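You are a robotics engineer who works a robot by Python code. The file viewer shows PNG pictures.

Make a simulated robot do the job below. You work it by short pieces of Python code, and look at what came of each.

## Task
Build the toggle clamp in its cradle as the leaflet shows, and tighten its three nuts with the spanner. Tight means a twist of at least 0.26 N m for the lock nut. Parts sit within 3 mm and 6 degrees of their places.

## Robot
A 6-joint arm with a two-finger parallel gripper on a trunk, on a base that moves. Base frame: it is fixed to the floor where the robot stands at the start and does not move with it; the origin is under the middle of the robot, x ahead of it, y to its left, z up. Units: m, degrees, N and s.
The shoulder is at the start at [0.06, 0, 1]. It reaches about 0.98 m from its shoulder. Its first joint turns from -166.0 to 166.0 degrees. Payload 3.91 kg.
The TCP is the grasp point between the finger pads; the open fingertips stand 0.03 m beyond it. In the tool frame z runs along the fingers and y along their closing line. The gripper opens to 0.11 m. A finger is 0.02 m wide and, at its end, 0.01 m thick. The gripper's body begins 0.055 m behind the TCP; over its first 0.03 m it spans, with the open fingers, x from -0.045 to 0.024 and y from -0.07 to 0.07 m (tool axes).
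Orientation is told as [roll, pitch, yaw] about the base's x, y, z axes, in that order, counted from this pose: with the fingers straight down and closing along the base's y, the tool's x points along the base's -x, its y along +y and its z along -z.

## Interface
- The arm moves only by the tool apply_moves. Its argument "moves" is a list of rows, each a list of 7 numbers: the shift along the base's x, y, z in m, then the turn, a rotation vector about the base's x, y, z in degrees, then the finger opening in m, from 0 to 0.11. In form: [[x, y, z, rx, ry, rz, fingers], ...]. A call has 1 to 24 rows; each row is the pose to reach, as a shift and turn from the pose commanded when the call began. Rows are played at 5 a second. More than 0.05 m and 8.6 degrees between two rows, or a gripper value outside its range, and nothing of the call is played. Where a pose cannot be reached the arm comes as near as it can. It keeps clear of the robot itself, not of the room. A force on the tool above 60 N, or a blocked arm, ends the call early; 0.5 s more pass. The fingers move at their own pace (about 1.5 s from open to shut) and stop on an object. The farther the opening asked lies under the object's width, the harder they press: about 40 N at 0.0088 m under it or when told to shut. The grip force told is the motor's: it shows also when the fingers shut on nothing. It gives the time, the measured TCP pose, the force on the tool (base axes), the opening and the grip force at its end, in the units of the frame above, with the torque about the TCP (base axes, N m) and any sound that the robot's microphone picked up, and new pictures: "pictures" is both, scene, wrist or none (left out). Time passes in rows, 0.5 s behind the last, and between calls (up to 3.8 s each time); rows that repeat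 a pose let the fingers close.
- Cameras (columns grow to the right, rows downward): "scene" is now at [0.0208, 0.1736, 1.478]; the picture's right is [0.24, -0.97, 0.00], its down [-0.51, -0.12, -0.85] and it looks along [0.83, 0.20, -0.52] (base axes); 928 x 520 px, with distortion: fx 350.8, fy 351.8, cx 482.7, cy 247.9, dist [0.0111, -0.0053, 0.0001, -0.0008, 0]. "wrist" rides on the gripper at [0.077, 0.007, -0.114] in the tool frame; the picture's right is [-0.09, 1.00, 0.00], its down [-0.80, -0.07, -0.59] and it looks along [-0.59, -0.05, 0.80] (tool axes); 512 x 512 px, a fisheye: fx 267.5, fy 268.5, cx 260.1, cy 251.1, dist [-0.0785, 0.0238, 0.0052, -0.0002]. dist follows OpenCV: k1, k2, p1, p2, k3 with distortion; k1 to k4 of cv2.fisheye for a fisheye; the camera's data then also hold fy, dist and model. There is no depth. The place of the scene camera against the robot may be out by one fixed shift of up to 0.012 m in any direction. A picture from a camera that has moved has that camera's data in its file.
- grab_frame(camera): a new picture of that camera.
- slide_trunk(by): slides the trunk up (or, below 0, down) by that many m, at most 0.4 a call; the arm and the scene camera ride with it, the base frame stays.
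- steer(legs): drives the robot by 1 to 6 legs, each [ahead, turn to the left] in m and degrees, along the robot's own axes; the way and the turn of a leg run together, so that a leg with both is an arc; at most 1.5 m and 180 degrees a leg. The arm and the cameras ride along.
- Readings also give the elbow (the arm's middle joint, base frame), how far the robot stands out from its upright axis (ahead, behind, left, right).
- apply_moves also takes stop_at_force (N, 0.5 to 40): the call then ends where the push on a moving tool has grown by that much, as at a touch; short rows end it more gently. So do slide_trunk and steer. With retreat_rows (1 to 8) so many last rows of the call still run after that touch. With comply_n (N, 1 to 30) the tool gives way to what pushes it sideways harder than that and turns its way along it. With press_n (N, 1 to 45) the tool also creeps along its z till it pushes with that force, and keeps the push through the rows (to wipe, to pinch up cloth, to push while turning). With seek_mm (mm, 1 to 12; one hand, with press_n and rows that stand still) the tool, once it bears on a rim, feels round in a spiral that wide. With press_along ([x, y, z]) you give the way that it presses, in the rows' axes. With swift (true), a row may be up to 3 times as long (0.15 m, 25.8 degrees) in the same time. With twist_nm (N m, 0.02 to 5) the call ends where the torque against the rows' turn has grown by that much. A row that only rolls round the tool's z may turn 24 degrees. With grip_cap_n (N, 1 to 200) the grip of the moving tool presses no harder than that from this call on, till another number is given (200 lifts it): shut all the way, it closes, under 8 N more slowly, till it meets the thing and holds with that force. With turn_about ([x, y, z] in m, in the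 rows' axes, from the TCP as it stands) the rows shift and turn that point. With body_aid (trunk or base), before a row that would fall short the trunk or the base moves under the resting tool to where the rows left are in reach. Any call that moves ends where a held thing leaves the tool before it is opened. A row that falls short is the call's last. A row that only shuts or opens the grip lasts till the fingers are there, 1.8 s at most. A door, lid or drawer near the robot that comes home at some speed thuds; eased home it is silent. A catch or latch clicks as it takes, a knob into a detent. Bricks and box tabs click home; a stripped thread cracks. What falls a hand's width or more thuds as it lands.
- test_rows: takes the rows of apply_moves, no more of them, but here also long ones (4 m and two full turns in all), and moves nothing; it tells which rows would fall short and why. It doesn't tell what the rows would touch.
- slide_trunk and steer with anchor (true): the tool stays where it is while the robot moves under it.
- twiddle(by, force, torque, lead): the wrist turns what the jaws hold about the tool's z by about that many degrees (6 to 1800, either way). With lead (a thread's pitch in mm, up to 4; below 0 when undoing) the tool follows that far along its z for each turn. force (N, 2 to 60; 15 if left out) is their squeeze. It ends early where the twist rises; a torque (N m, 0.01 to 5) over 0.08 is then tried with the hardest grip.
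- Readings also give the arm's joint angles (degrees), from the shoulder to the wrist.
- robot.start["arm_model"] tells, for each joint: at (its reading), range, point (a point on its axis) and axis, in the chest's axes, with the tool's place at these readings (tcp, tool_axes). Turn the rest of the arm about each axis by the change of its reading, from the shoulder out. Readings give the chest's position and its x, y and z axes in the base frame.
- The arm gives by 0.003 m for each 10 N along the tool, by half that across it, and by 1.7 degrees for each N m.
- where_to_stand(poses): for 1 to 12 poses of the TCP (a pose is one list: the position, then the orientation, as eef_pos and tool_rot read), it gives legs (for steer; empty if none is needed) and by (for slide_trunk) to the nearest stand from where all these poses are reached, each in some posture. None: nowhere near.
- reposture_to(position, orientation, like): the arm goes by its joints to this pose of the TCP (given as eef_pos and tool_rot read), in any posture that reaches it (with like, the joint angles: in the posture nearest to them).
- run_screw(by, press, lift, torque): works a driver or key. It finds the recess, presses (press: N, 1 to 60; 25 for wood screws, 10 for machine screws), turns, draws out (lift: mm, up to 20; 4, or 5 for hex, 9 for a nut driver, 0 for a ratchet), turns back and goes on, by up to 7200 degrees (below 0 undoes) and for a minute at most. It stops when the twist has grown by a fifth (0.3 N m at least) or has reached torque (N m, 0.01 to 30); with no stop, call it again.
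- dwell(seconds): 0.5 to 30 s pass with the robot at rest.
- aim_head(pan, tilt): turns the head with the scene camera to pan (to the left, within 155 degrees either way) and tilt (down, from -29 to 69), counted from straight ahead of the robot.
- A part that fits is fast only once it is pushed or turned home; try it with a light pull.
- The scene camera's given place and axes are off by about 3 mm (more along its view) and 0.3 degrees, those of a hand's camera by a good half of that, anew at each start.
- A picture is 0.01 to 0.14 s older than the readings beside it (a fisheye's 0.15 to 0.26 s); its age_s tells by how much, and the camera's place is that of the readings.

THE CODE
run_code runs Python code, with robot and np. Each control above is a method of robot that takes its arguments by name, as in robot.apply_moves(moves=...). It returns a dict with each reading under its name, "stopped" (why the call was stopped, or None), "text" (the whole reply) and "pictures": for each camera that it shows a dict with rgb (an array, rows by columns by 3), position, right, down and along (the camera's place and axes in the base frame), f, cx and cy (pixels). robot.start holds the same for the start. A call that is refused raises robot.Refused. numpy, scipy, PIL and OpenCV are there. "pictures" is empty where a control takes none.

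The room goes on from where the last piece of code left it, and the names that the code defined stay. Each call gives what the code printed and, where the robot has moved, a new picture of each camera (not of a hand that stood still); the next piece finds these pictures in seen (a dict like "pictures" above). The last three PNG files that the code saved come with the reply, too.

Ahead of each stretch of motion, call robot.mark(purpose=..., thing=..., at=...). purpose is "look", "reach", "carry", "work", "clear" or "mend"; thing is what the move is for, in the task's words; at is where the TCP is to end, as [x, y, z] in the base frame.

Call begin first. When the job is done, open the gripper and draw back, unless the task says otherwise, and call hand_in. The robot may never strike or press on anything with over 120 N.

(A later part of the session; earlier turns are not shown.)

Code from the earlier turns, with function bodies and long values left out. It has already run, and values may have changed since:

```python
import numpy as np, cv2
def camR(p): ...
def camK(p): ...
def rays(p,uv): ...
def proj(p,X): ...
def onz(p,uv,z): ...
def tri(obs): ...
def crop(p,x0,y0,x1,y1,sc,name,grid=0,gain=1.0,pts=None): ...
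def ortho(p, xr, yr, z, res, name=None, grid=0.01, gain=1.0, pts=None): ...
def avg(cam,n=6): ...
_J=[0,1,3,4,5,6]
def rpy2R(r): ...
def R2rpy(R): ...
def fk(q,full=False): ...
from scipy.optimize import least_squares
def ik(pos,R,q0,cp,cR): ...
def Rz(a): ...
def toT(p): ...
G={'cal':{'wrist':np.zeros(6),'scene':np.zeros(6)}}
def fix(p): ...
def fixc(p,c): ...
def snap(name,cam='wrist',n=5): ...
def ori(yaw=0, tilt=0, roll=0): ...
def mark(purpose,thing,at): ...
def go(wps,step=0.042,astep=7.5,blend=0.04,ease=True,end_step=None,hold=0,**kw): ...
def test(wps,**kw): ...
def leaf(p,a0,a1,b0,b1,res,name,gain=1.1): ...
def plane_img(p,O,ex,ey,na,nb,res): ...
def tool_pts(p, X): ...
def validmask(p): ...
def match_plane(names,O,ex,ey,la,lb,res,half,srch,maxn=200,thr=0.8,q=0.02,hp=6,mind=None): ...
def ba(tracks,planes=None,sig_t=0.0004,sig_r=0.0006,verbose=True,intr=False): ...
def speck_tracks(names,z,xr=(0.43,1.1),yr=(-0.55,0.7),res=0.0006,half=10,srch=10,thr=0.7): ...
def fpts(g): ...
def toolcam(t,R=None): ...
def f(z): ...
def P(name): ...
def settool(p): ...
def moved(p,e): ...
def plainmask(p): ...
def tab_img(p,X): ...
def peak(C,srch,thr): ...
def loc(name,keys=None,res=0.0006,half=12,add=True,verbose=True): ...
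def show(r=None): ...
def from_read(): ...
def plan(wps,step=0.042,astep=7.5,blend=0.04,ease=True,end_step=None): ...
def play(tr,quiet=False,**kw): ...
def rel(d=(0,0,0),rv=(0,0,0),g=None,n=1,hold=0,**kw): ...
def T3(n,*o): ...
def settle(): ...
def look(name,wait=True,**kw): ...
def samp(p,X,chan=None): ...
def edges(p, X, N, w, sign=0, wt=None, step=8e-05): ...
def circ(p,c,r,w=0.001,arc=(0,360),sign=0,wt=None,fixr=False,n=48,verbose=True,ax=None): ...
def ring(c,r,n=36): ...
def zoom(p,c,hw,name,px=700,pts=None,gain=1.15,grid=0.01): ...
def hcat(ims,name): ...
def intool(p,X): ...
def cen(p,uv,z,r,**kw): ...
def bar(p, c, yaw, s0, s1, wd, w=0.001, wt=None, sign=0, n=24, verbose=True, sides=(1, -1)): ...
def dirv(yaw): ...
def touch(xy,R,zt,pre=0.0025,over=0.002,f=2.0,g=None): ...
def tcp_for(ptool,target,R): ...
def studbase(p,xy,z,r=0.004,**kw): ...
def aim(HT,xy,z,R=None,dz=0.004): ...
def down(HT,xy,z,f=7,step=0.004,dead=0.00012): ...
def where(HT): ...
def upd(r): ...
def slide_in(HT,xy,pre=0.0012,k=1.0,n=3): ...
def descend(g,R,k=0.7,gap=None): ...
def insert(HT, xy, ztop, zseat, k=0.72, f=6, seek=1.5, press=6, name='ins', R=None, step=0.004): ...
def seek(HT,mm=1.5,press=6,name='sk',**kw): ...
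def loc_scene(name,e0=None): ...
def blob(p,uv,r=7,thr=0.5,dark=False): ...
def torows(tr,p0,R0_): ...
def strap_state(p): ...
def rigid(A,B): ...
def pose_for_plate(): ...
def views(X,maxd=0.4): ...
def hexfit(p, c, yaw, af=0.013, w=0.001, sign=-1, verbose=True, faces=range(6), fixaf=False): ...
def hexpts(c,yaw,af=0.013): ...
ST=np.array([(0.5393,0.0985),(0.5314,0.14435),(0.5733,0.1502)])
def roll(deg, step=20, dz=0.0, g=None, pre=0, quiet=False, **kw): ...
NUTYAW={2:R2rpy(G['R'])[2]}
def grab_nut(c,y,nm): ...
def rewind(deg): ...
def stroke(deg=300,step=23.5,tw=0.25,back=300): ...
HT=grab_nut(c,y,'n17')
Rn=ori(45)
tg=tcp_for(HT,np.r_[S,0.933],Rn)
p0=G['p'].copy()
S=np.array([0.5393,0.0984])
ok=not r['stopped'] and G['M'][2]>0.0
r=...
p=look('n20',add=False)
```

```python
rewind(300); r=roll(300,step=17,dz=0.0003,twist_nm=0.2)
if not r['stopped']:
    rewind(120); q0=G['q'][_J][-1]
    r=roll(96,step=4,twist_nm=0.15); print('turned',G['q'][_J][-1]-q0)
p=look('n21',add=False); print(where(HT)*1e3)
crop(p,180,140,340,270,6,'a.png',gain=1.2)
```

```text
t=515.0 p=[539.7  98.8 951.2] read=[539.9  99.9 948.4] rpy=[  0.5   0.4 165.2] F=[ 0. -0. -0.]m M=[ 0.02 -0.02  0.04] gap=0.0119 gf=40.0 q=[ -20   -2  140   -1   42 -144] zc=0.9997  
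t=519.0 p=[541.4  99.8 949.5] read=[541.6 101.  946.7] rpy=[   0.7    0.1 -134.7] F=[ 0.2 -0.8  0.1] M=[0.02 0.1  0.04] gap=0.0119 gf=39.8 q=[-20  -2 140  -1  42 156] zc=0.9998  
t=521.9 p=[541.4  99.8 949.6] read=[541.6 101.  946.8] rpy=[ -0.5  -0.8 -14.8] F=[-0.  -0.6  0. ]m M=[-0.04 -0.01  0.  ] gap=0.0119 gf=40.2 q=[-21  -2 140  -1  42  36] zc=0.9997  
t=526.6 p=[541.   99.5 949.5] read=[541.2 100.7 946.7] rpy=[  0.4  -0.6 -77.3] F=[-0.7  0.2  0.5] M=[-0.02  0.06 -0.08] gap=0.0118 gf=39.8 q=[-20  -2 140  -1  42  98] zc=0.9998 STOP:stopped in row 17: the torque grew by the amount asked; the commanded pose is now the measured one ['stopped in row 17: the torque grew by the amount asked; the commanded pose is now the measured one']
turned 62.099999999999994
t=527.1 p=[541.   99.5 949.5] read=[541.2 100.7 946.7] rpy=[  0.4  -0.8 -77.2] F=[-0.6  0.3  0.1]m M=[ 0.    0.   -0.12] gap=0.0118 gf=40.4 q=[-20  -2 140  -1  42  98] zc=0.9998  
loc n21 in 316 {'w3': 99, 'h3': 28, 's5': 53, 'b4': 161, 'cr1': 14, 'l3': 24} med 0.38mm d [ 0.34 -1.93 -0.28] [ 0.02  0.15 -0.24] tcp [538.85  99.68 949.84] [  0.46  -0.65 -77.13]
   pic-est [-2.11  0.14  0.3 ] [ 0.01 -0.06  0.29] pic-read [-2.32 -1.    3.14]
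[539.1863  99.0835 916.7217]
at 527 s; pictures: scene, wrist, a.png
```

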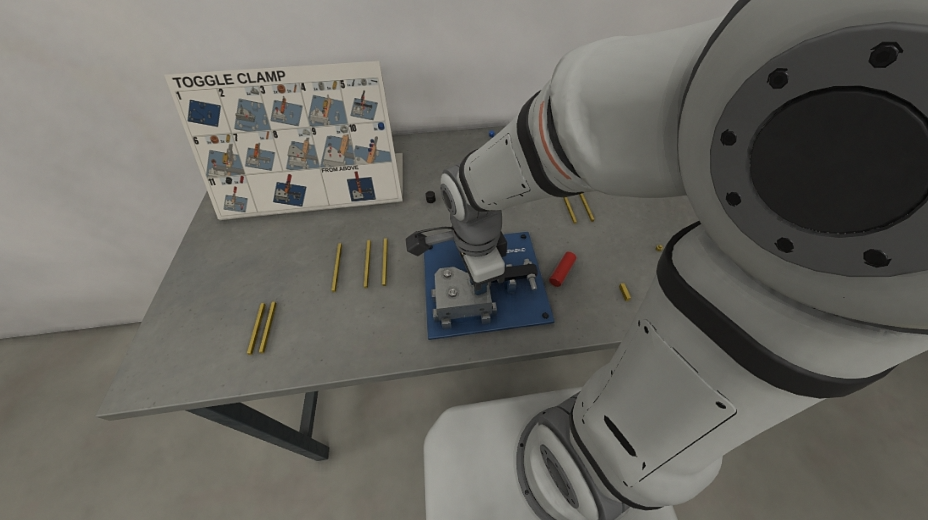

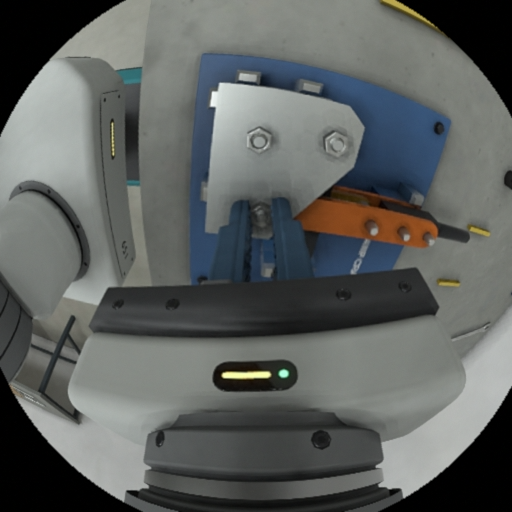

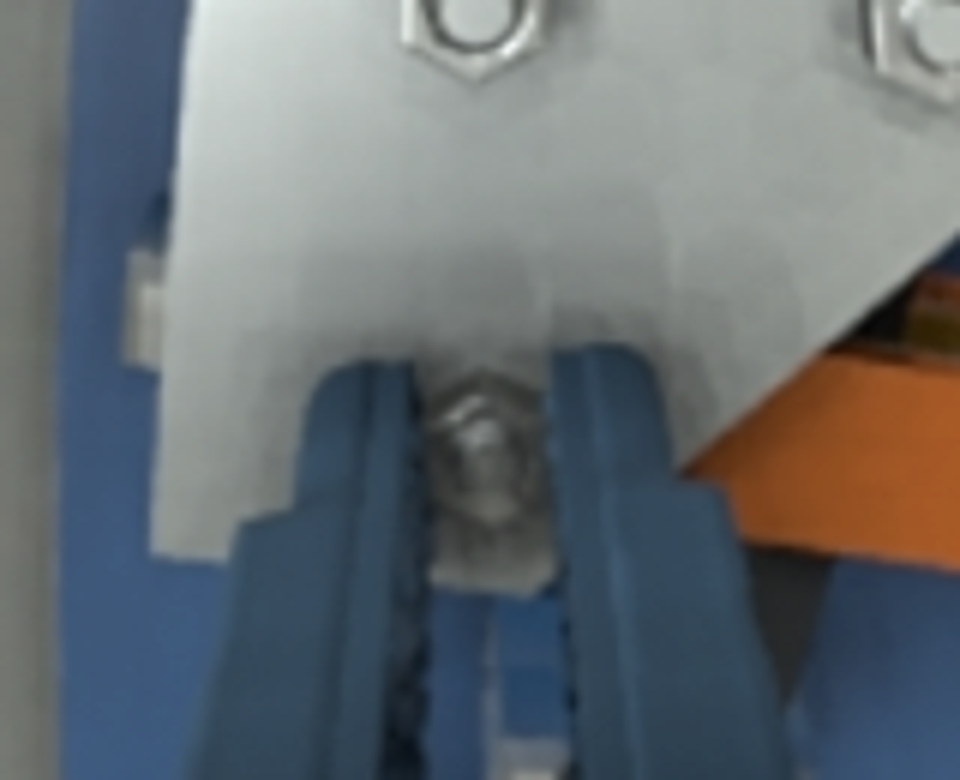

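```python
NUTYAW[0]=R2rpy(G['R'])[2]; print(NUTYAW)
p=P('n21')
for k in (1,2): hexfit(p,np.r_[ST[k],0.9235],NUTYAW[k],sign=0); circ(p,np.r_[ST[k],0.9256],0.0029,w=0.0008)
X=np.array((0.94,-0.155,0.856)); v=views(X); print(v[:8])
X2=np.array((1.07,-0.116,0.856)); v2=views(X2); print(v2[:8])
hcat([ortho(P(n),(0.91,1.11),(-0.185,-0.085),0.856,0.0002,None,gain=1.15) for n in ('c1','c2','v1')],'a.png')
```

```text
{2: np.float64(110.31001489769551), 1: np.float64(-81.19694183263493), 0: np.float64(-77.12907441374948)}
hex [531.34 145.19 923.5 ] yaw -83.3 af 12.10 n 53 res 0.08
circ [531.71 144.89 925.6 ] d 6.00 n 45 res 0.06
hex [573.37 150.67 923.5 ] yaw 108.1 af 12.84 n 47 res 0.07
circ [573.71 150.52 925.6 ] d 6.04 n 43 res 0.10
[(np.float64(0.207), 'c2', 45), (np.float64(0.227), 'c1', 40), (np.float64(0.305), 'p1', 56), (np.float64(0.325), 'v1', 59)]
[(np.float64(0.231), 'c2', 50), (np.float64(0.249), 'c1', 45), (np.float64(0.326), 'v2', 64), (np.float64(0.337), 'n16', 62), (np.float64(0.339), 'v1', 61)]
at 527 s; pictures: a.png
```

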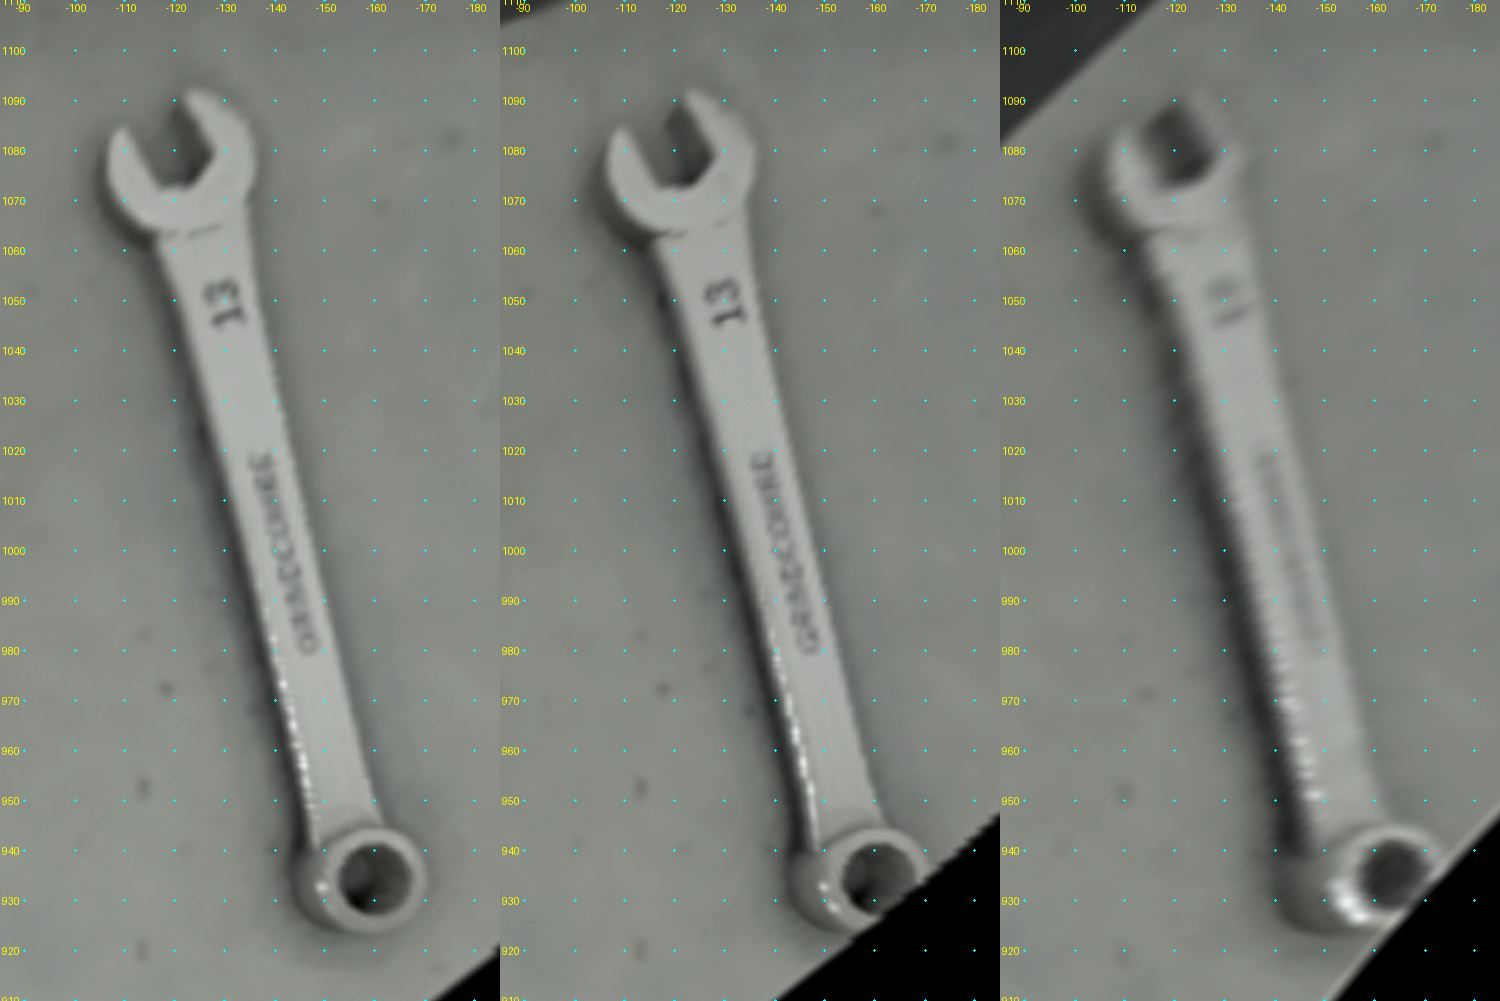

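```python
c1,c2,v1=P('c1'),P('c2'),P('v1')
o=[]
for p,c in ((c1,(0.9343,-0.160,0.856)),(c2,(0.9343,-0.161,0.856)),(v1,(0.935,-0.1635,0.856))):
    cc,r=circ(p,c,0.0072,sign=1); o.append((p,proj(p,cc)))
for n in ('p1',):
    p=P(n); X=tri(o)[0]; cc,r=circ(p,X,0.0072,sign=1); o.append((p,proj(p,cc)))
RING=T3('ring',*o)
gp=np.array([1.0065,-0.1375]); ys=14.7-180
p0=G['p'].copy()
wps=[(p0+[0,0,0.03],None,0.024),((0.75,0.0,1.0),ori(-115),0.034),((gp[0]-0.012,gp[1]+0.006,0.955),ori(ys)),((gp[0],gp[1],0.905),None)]
test(wps+[((gp[0],gp[1],0.883),None)])
hcat([ortho(P(n),(0.91,1.11),(-0.185,-0.085),0.856,0.0002,None,gain=1.15) for n in ('p1','n16','s5')],'a.png')
```

```text
circ [ 934.17 -159.97  856.  ] d 14.37 n 48 res 0.07
circ [ 934.23 -160.77  856.  ] d 14.55 n 37 res 0.08
circ [ 934.94 -163.51  856.  ] d 14.20 n 38 res 0.05
circ [ 933.76 -156.97  860.05] d 13.68 n 45 res 0.05
ring [ 934.  -156.7  859.9] [[-0.1, -0.0], [0.0, -0.1], [0.1, 0.0], [0.0, 0.1]]
rows 17 ik err 0.0000 end [ 10.  69.  29.   0.  81. 155.] min [-21.  -5.  28.  -1.  46.  98.] max [ 10.  69. 139.   0.  85. 155.]
every row is in reach
at 527 s; pictures: scene, wrist, a.png
```

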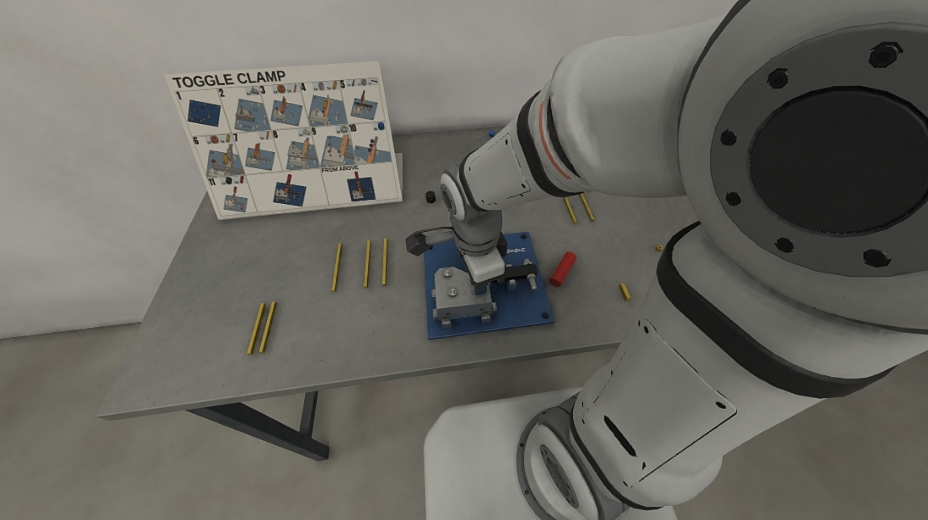

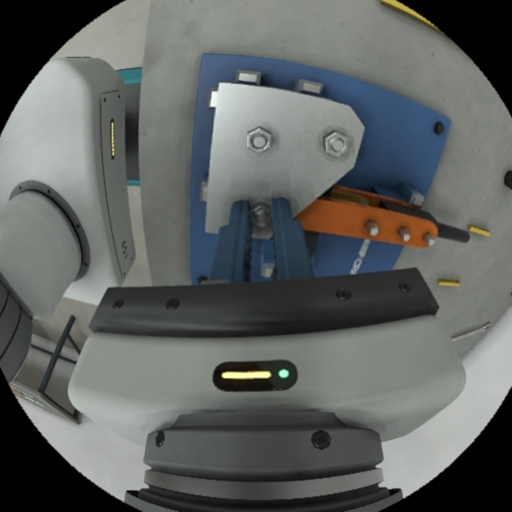

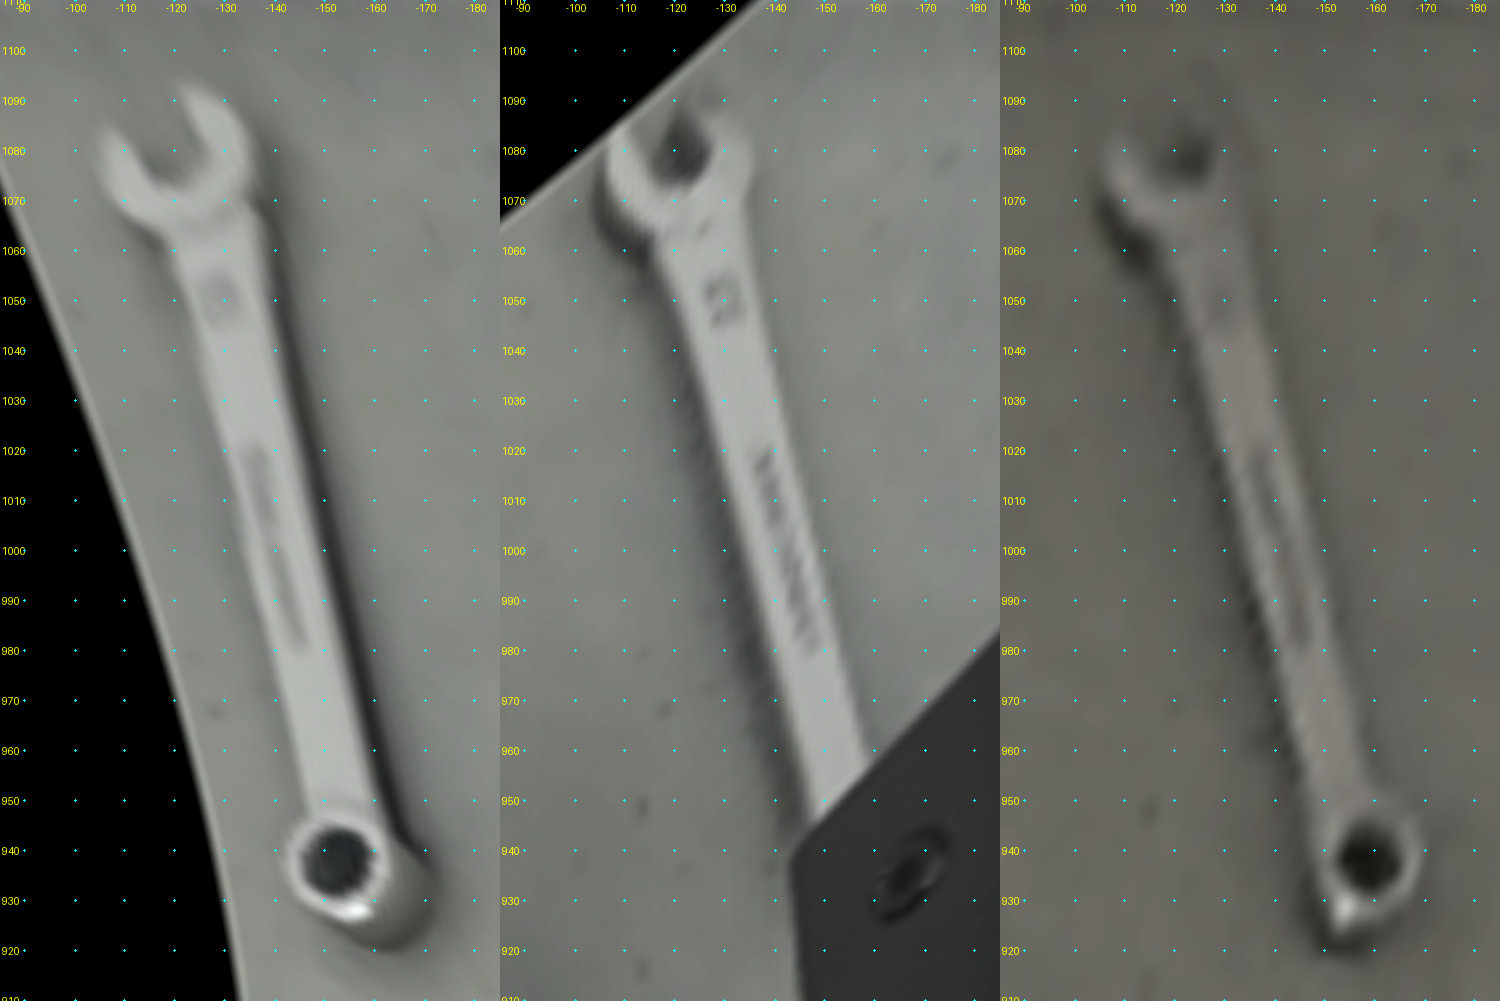

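```python
mark('clear','nut',G['p']+[0,0,0.025])
rel(g=0.024,quiet=True)
mark('reach','spanner',(gp[0],gp[1],0.883))
go(wps,blend=0.03,step=0.042)
p=look('sp1')
hcat([ortho(p,(0.96,1.11),(-0.17,-0.09),0.8563,0.00015,None,gain=1.15),zoom(p,(1.078,-0.12,0.8565),0.02,None,px=1000,grid=0.005)],'a.png')
```

```text
t=531.9 p=[1006.5 -137.5  905. ] read=[1007.8 -137.1  902.8] rpy=[  -0.2   -0.2 -165.1] F=[-0.2 -0.7  0.4] M=[ 0.02  0.02 -0.01] gap=0.0341 gf=0.1 q=[ 10  70  25   0  85 155] zc=0.9998  
t=532.4 p=[1006.5 -137.5  905. ] read=[1008.2 -137.   902.8] rpy=[  -0.1   -0.2 -165. ] F=[-0.3 -0.1  0.3]m M=[ 0.02 -0.01  0.  ] gap=0.0341 gf=0.1 q=[ 10  70  25   0  85 155] zc=0.9997  
loc sp1 in 266 {'s5': 41, 'c1': 136, 'c2': 115, 'k1': 42, 'm1': 14, 'm2': 6} med 0.48mm d [-4.57 -0.21 -2.16] [ 0.16 -0.07 -0.17] tcp [1003.64 -136.11  905.03] [  -0.18   -0.12 -165.14]
   pic-est [-2.86  1.39  0.03] [0.14 0.16 0.16] pic-read [-4.55  0.85  2.23]
at 532 s; pictures: scene, wrist, a.png
```

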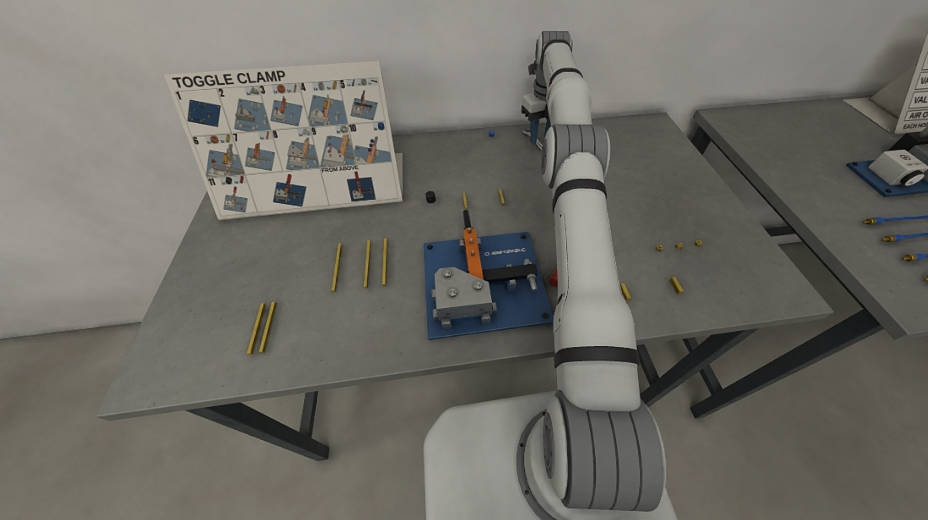

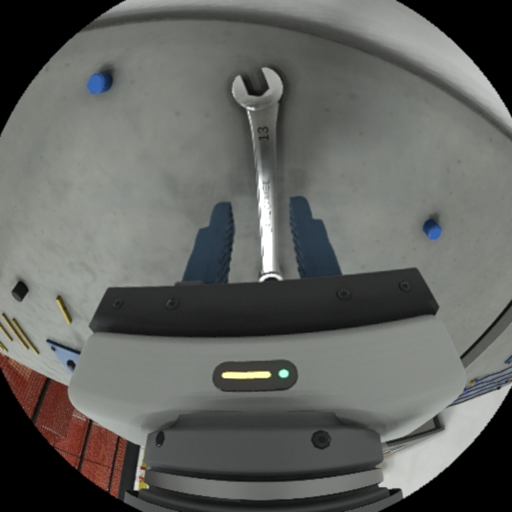

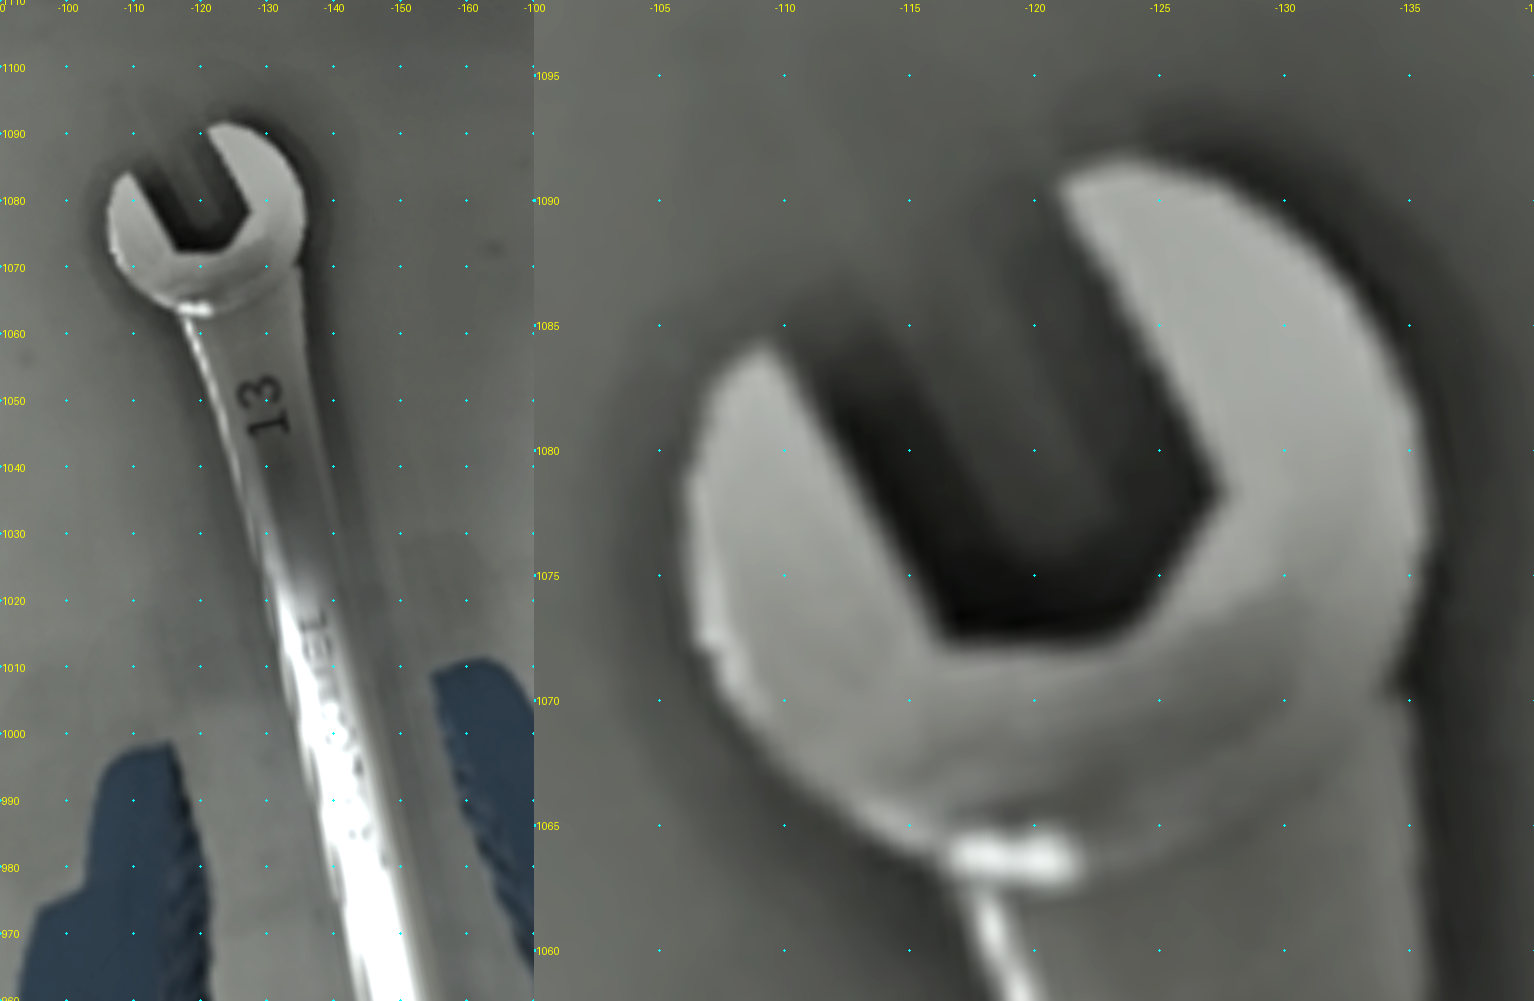

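```python
def jawfit(p,c,yaw,verbose=True,w=0.001):
    # c: where the nut's centre lies in the jaw (z of the jaw's top); yaw: the way the jaw opens
    c=np.array(c,float); af=0.0133
    for it in range(4):
        A=[];B=[]
        for k,s in ((90,np.linspace(-0.008,0.0025,16)),(-90,np.linspace(-0.0025,0.008,16)),(150,np.linspace(-0.0025,0.002,7)),(-150,np.linspace(-0.002,0.0025,7))):
            n=dirv(yaw+k); t=np.array([-n[1],n[0],0])
            o,g=edges(p,c+n*af/2+s[:,None]*t,np.tile(n,(len(s),1)),w if it<2 else 0.0007,0); ok=g>0
            A.append(np.c_[np.tile(n[:2],(len(s),1)),-s*1e3,np.full(len(s),0.5)][ok]); B.append(o[ok]*1e3)
        A=np.vstack(A);B=np.concatenate(B)
        z=least_squares(lambda z:A@z-B,np.zeros(4),loss='cauchy',f_scale=0.12); c[:2]+=z.x[:2]*1e-3; yaw+=np.degrees(z.x[2]); af+=z.x[3]*1e-3
    if verbose: print('jaw',np.round(c*1e3,2),'yaw %.1f af %.2f n %d res %.2f'%(yaw,af*1e3,len(B),np.median(np.abs(z.fun))))
    return c,yaw,af
J0,JY0,af=jawfit(P('sp1'),(1.0787,-0.1201,0.8565),29.7)
ys=np.degrees(np.arctan2(*(RING-J0)[1::-1])); print(ys)
gp=(J0+dirv(ys)*0.0765)[:2]; print(gp)
descend(np.r_[gp,0.883],ori(ys),k=0.75,gap=0.026)
p=look('sp2',add=False)
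J,JY,af=jawfit(p,J0,JY0); print(intool(p,J)*1e3,intool(p,RING)*1e3)
```

```text
jaw [1078.64 -120.23  856.5 ] yaw 29.7 af 12.97 n 46 res 0.04
-165.83290260500218
[ 1.0045 -0.139 ]
t=533.5 p=[1004.3 -138.2  883. ] read=[1008.4 -138.4  881.1] rpy=[   0.    -0.1 -165.6] F=[0.5 0.2 0.2] M=[ 0.02 -0.02  0.02] gap=0.0258 gf=0.1 q=[ 10  71  27   0  83 155] zc=0.9988  
t=534.0 p=[1004.3 -138.2  883. ] read=[1008.1 -138.3  881.4] rpy=[   0.    -0.1 -165.6] F=[ 0.3  0.2 -0. ]m M=[0.03 0.01 0.01] gap=0.0258 gf=0.1 q=[ 10  71  27   0  83 155] zc=0.9988  
loc sp2 in 533 {'sp1': 449, 'c1': 122, 'c2': 16, 'm1': 7, 's5': 3} med 0.28mm d [-5.54 -0.55 -0.63] [ 0.14 -0.03 -0.01] tcp [1004.54 -138.36  882.66] [  -0.16   -0.12 -165.62]
   pic-est [ 0.28 -0.11 -0.34] [0.13 0.16 0.22] pic-read [-3.55 -0.07  1.26]
jaw [1078.61 -120.23  856.5 ] yaw 29.3 af 12.93 n 46 res 0.03
[76.3013  0.9144 25.9962] [-72.8535   0.3498  22.9283]
at 534 s; pictures: scene, wrist
```

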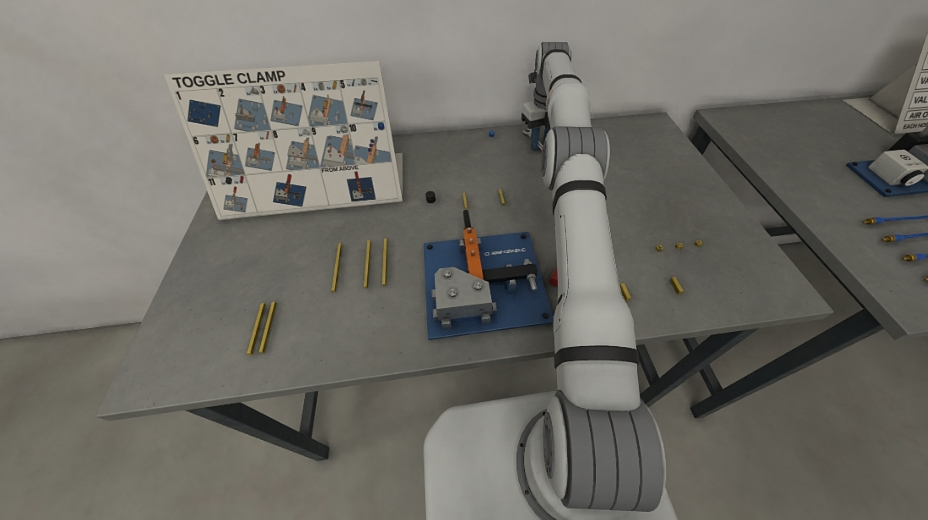

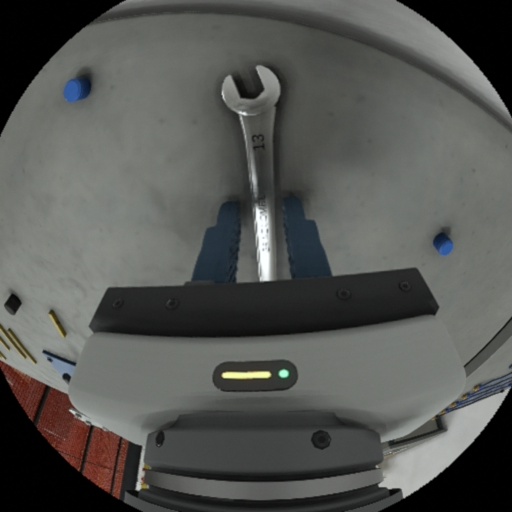

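```python
rel(g=0.0,grip_cap_n=200)
p=look('sp3',add=False)
J,JY,af=jawfit(p,J0,JY0); JT=intool(p,J); JD=JY-R2rpy(p['tR'])[2]; print(JT*1e3,JD)
SPPOSE=(G['p'].copy(),G['R'].copy())
zoom(p,J,0.02,'a.png',grid=0.005,pts=hexpts(J,JY))
```

```text
t=534.8 p=[1004.5 -138.4  882.7] read=[1008.1 -138.3  881.1] rpy=[   0.     0.3 -165.5] F=[0. 0. 0.]m M=[ 0.02  0.06 -0.04] gap=0.0126 gf=39.3 q=[ 10  70  29   0  81 155] zc=0.9988  
t=535.3 p=[1004.5 -138.4  882.7] read=[1008.1 -138.3  881.1] rpy=[   0.     0.3 -165.5] F=[ 0.2 -0.4  0.4]m M=[-0.01  0.01  0.02] gap=0.0126 gf=40.6 q=[ 10  70  29   0  81 155] zc=0.9988  
loc sp3 in 522 {'sp1': 441, 'c1': 135, 'c2': 19, 'm1': 1, 's5': 3, 'm2': 1} med 0.29mm d [-5.9  -0.45 -1.31] [ 0.13  0.03 -0.07] tcp [1004.42 -138.31  882.42] [   0.02    0.29 -165.62]
   pic-est [-0.12  0.05 -0.24] [-0.07 -0.44 -0.  ] pic-read [-3.67 -0.03  1.32]
jaw [1079.04 -119.97  856.5 ] yaw 30.4 af 14.68 n 28 res 0.11
[76.7028  0.7474 26.306 ] 195.97673675916255
at 535 s; pictures: scene, wrist, a.png
```

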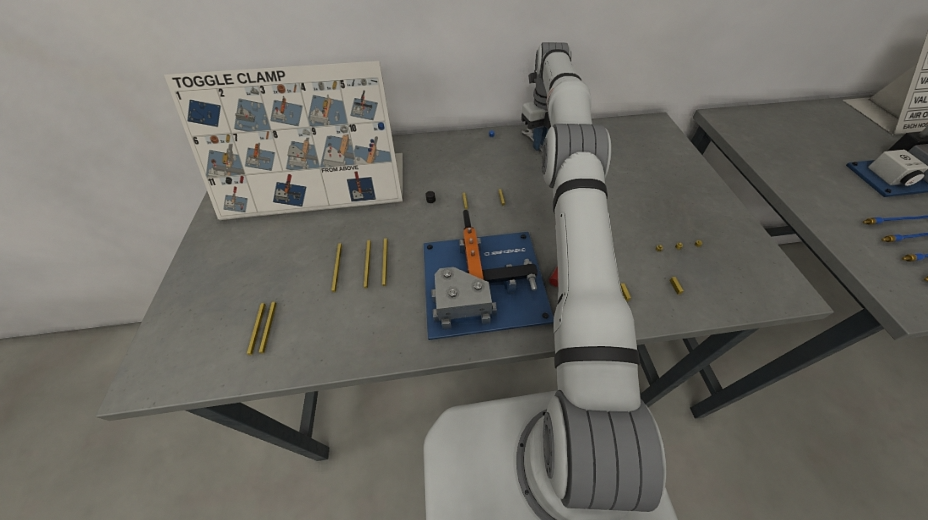

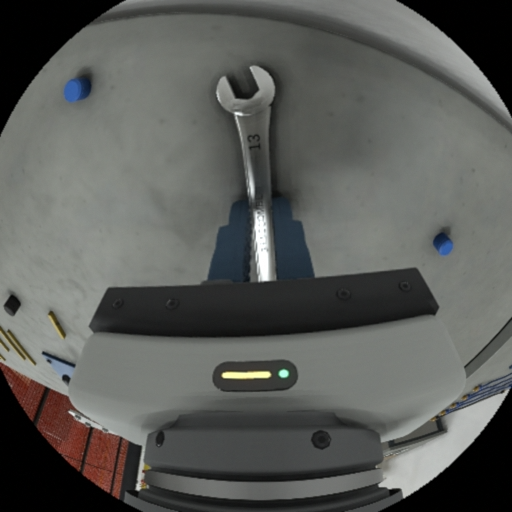

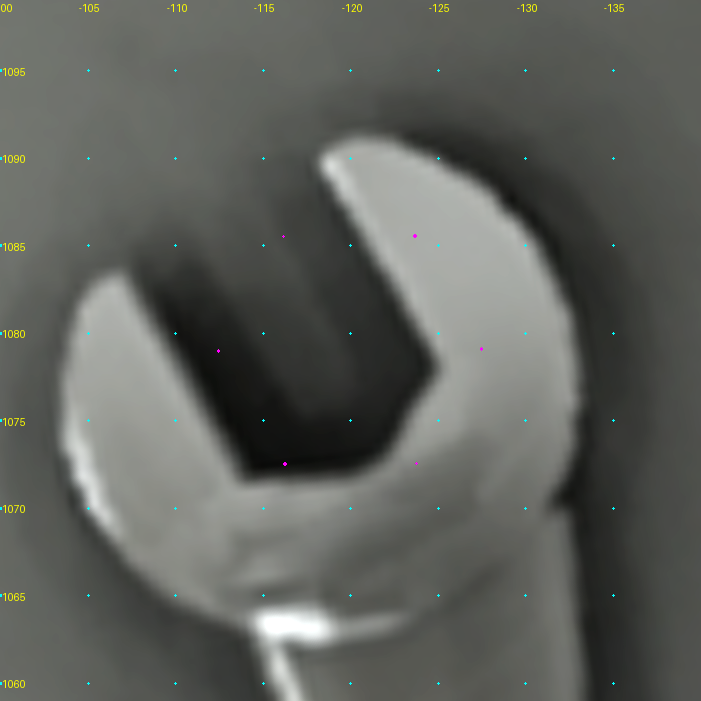

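```python
p=P('sp3')
J,JY,af=jawfit(p,(1.078,-0.1176,0.8565),31); JT=intool(p,J); JD=JY-R2rpy(p['tR'])[2]; print(JT*1e3,JD)
NP=np.array([(0.5394,0.0988),(0.5317,0.1448),(0.5736,0.1504)]); NY={0:-77.1,1:-82.,2:109.}
def spose(k,hy,back,zt):
    R=ori(hy); return tcp_for(JT,np.r_[NP[k],zt]-dirv(hy+JD)*back,R),R
def hyaw(k,near): return near+((NY[k]-JD-near+30)%60-30)
hy=hyaw(2,92); print(hy,hyaw(1,81),hyaw(0,-33))
tg,Rs=spose(2,hy,0.019,0.935)
p0=G['p'].copy()
wps=[(p0+[-0.004,0,0.035],None),((0.90,-0.07,1.0),ori(-110)),((0.76,0.05,1.02),ori(-20)),((0.63,0.18,1.01),ori(55)),(tg+[0,0,0.02],Rs),(tg,None)]
test(wps,step=0.042,astep=8.2,blend=0.04)
```

```text
jaw [1078.14 -117.6   856.5 ] yaw 30.8 af 12.91 n 46 res 0.04
[76.4261 -1.7647 26.3037] 196.39191605618169
92.60808394381831 81.60808394381831 -33.49191605618171
rows 35 ik err 0.0000 end [-39.   8. 125.  -0.  47. -54.] min [-39.   6.  32.  -0.  47. -54.] max [ 10.  67. 125.   0.  81. 155.]
every row is in reach
at 535 s; pictures: scene, wrist
```

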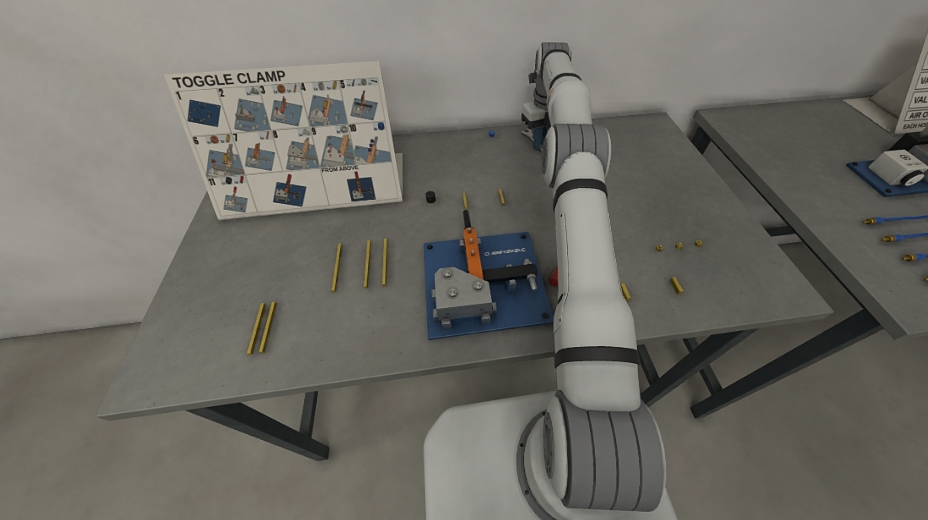

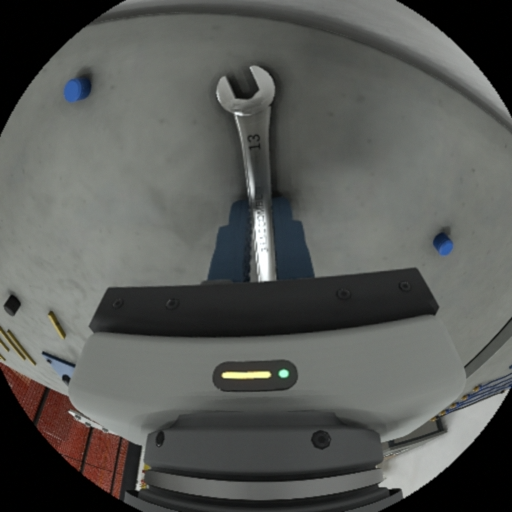

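```python
mark('carry','spanner',spose(2,hy,0,0.9235)[0])
go(wps,step=0.042,astep=8.2,blend=0.04,end_step=0.006)
def sp_look(name,k,back=None,add=False,px=800):
    global JT,JD
    p=look(name,add=add); y0=R2rpy(p['tR'])[2]
    J,JY,af=jawfit(p,tool_pts(p,JT),y0+JD); 
    c,y,af2=hexfit(p,np.r_[NP[k],0.9235],NY[k],sign=0); s,_=circ(p,np.r_[NP[k],0.9256],0.0029,w=0.0008)
    print('jaw in tool',np.round(intool(p,J)*1e3,2),'JD %.1f'%(JY-y0))
    d=dirv(JY); m=np.array([-d[1],d[0],0]); print('nut from jaw: along %.2f left %.2f dz %.2f  dyaw %.1f'%((c-J)@d*1e3,(c-J)@m*1e3,(c-J)[2]*1e3,(y-JY+30)%60-30))
    hcat([zoom(p,(c+J)/2*[1,1,0]+[0,0,0.9235],0.028,None,px=px,pts=hexpts(c,y),grid=0.005),zoom(p,(c+J)/2*[1,1,0]+[0,0,J[2]],0.028,None,px=px,pts=hexpts(J,JY),grid=0.005)],'a.png')
    return p,J,JY,c,y,s
p,J,JY,c,y,s=sp_look('sp4',2,add=True)
```

```text
t=543.7 p=[562.2 244.6 961.3] read=[566.9 243.9 959.5] rpy=[ 0.   0.1 92.3] F=[ 0.2  0.2 -0.8] M=[-0.03 -0.01  0.02] gap=0.0126 gf=39.4 q=[-39   8 125   0  47 -54] zc=0.9988  
t=544.2 p=[562.2 244.6 961.3] read=[566.7 243.7 959.7] rpy=[ 0.   0.1 92.3] F=[-0.2  0.1 -0.5]m M=[-0.02 -0.   -0.01] gap=0.0126 gf=39.9 q=[-39   8 125   0  47 -54] zc=0.9988  
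loc sp4 in 440 {'w3': 92, 'h3': 43, 'b4': 118, 'a3': 63, 's5': 134, 'cr1': 56} med 0.46mm d [-1.27 -2.52  0.61] [ 0.03 -0.03 -0.25] tcp [564.78 240.87 962.73] [ 0.08 -0.17 92.26]
   pic-est [ 2.6  -3.76  1.43] [ 0.16  0.08 -0.35] pic-read [-1.94 -2.84  3.03]
jaw [569.86 164.58 936.2 ] yaw 287.6 af 13.30 n 46 res 0.06
hex [573.32 150.89 923.5 ] yaw 110.8 af 12.35 n 46 res 0.14
circ [573.41 150.52 925.6 ] d 6.09 n 45 res 0.06
jaw in tool [76.51 -2.1  26.3 ] JD 195.3
nut from jaw: along 14.10 left -0.83 dz -12.70  dyaw 3.2
at 544 s; pictures: scene, wrist, a.png
```

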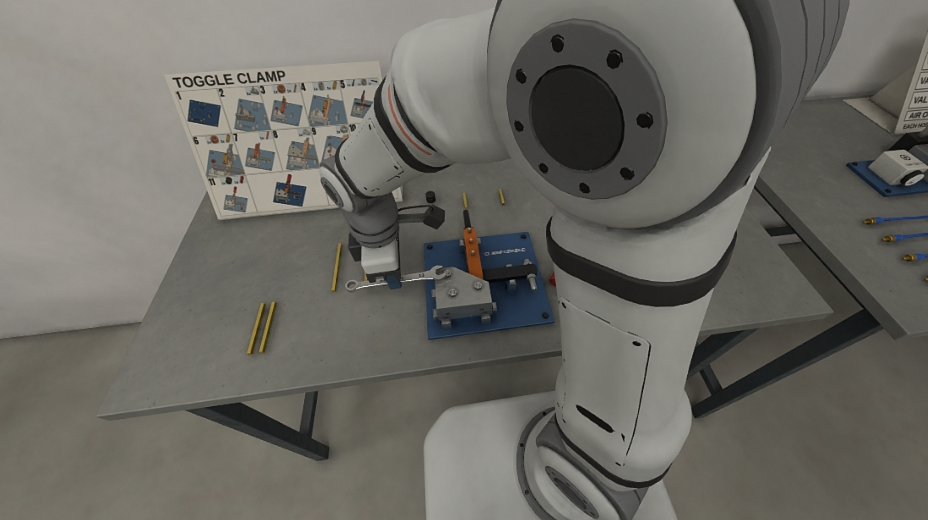

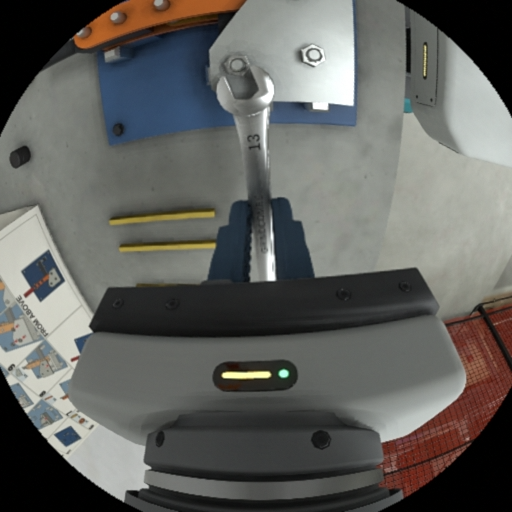

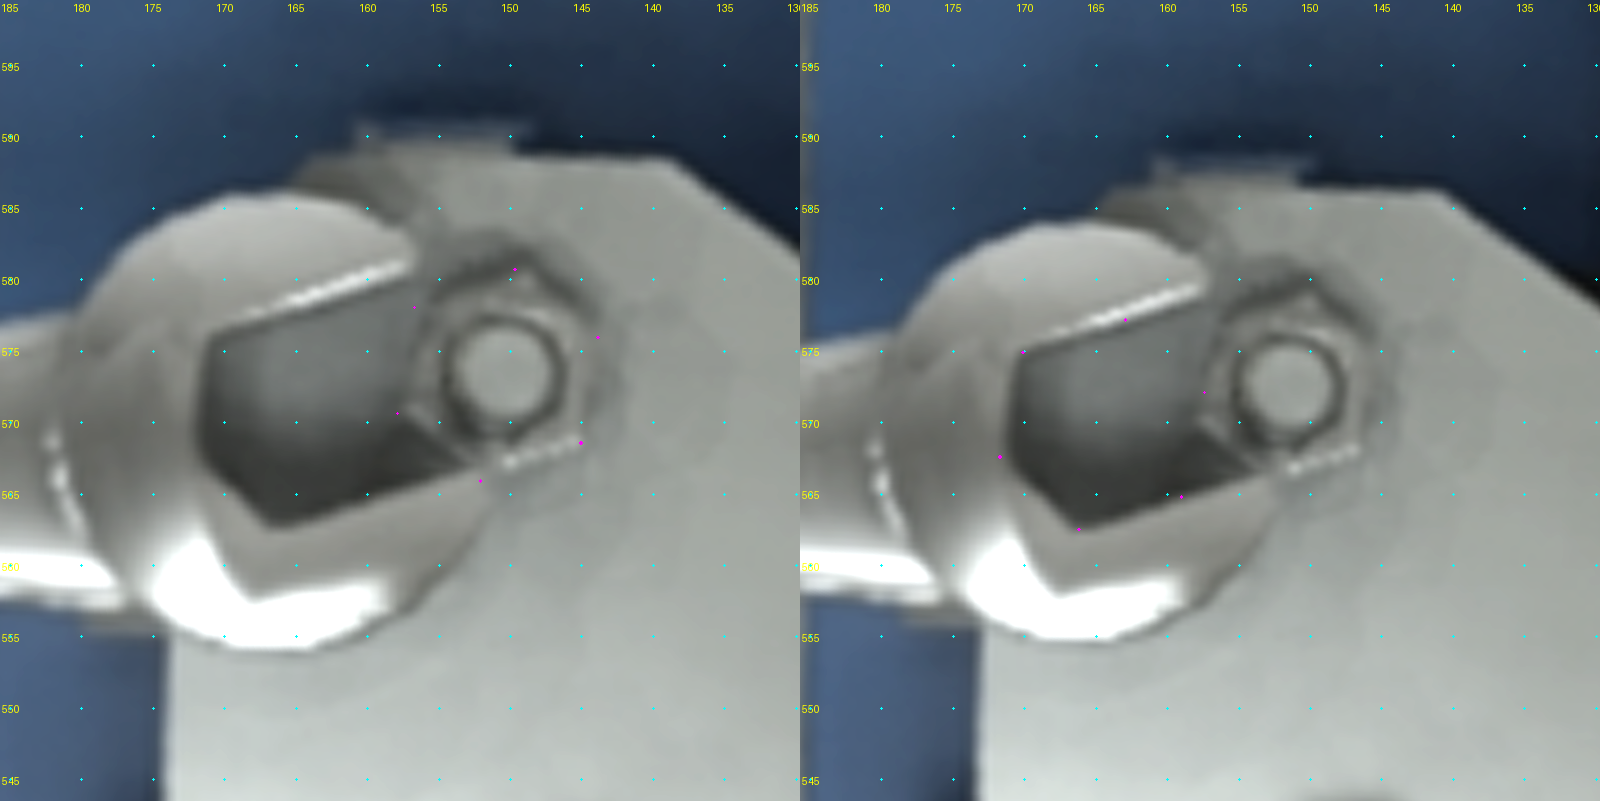

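```python
JT=np.array([0.0765,-0.00195,0.0263]); JD=196.0; NP[2]=(0.5734,0.1505); NY[2]=109.7
hy=hyaw(2,92); tg,Rs=spose(2,hy,0.0175,0.9238)
go([(tg+[0,0,0.006],Rs),(tg,None)],step=0.006,blend=0.003,end_step=0.002,stop_at_force=3)
p,J,JY,c,y,s=sp_look('sp5',2)
```

```text
t=545.6 p=[560.6 243.2 950.1] read=[561.5 247.8 947.8] rpy=[ 0.   0.  93.9] F=[ 0.  -0.5 -0.4] M=[0.01 0.03 0.01] gap=0.0126 gf=40.0 q=[-39  10 126   0  45 -55] zc=0.9989  
t=546.1 p=[560.6 243.2 950.1] read=[561.5 247.7 947.8] rpy=[ 0.   0.  93.9] F=[-0.3 -0.2 -0.8]m M=[0.   0.01 0.03] gap=0.0125 gf=40.1 q=[-39  10 126   0  45 -55] zc=0.9988  
loc sp5 in 403 {'w3': 76, 'h3': 44, 'b4': 122, 'a3': 52, 's5': 123, 'cr1': 51} med 0.49mm d [-2.28 -1.97 -0.87] [-0.06 -0.03 -0.14] tcp [561.34 243.71 950.18] [ 0.04 -0.11 93.9 ]
   pic-est [0.72 0.52 0.08] [0.1  0.04 0.2 ] pic-read [-0.13 -4.04  2.38]
jaw [568.54 167.7  923.73] yaw 289.3 af 13.46 n 45 res 0.05
hex [573.33 150.67 923.5 ] yaw 107.4 af 12.83 n 54 res 0.06
circ [573.4  150.58 925.6 ] d 5.94 n 48 res 0.06
jaw in tool [76.37 -2.04 26.3 ] JD 195.4
nut from jaw: along 17.65 left -1.11 dz -0.23  dyaw -1.8
at 546 s; pictures: scene, wrist, a.png
```

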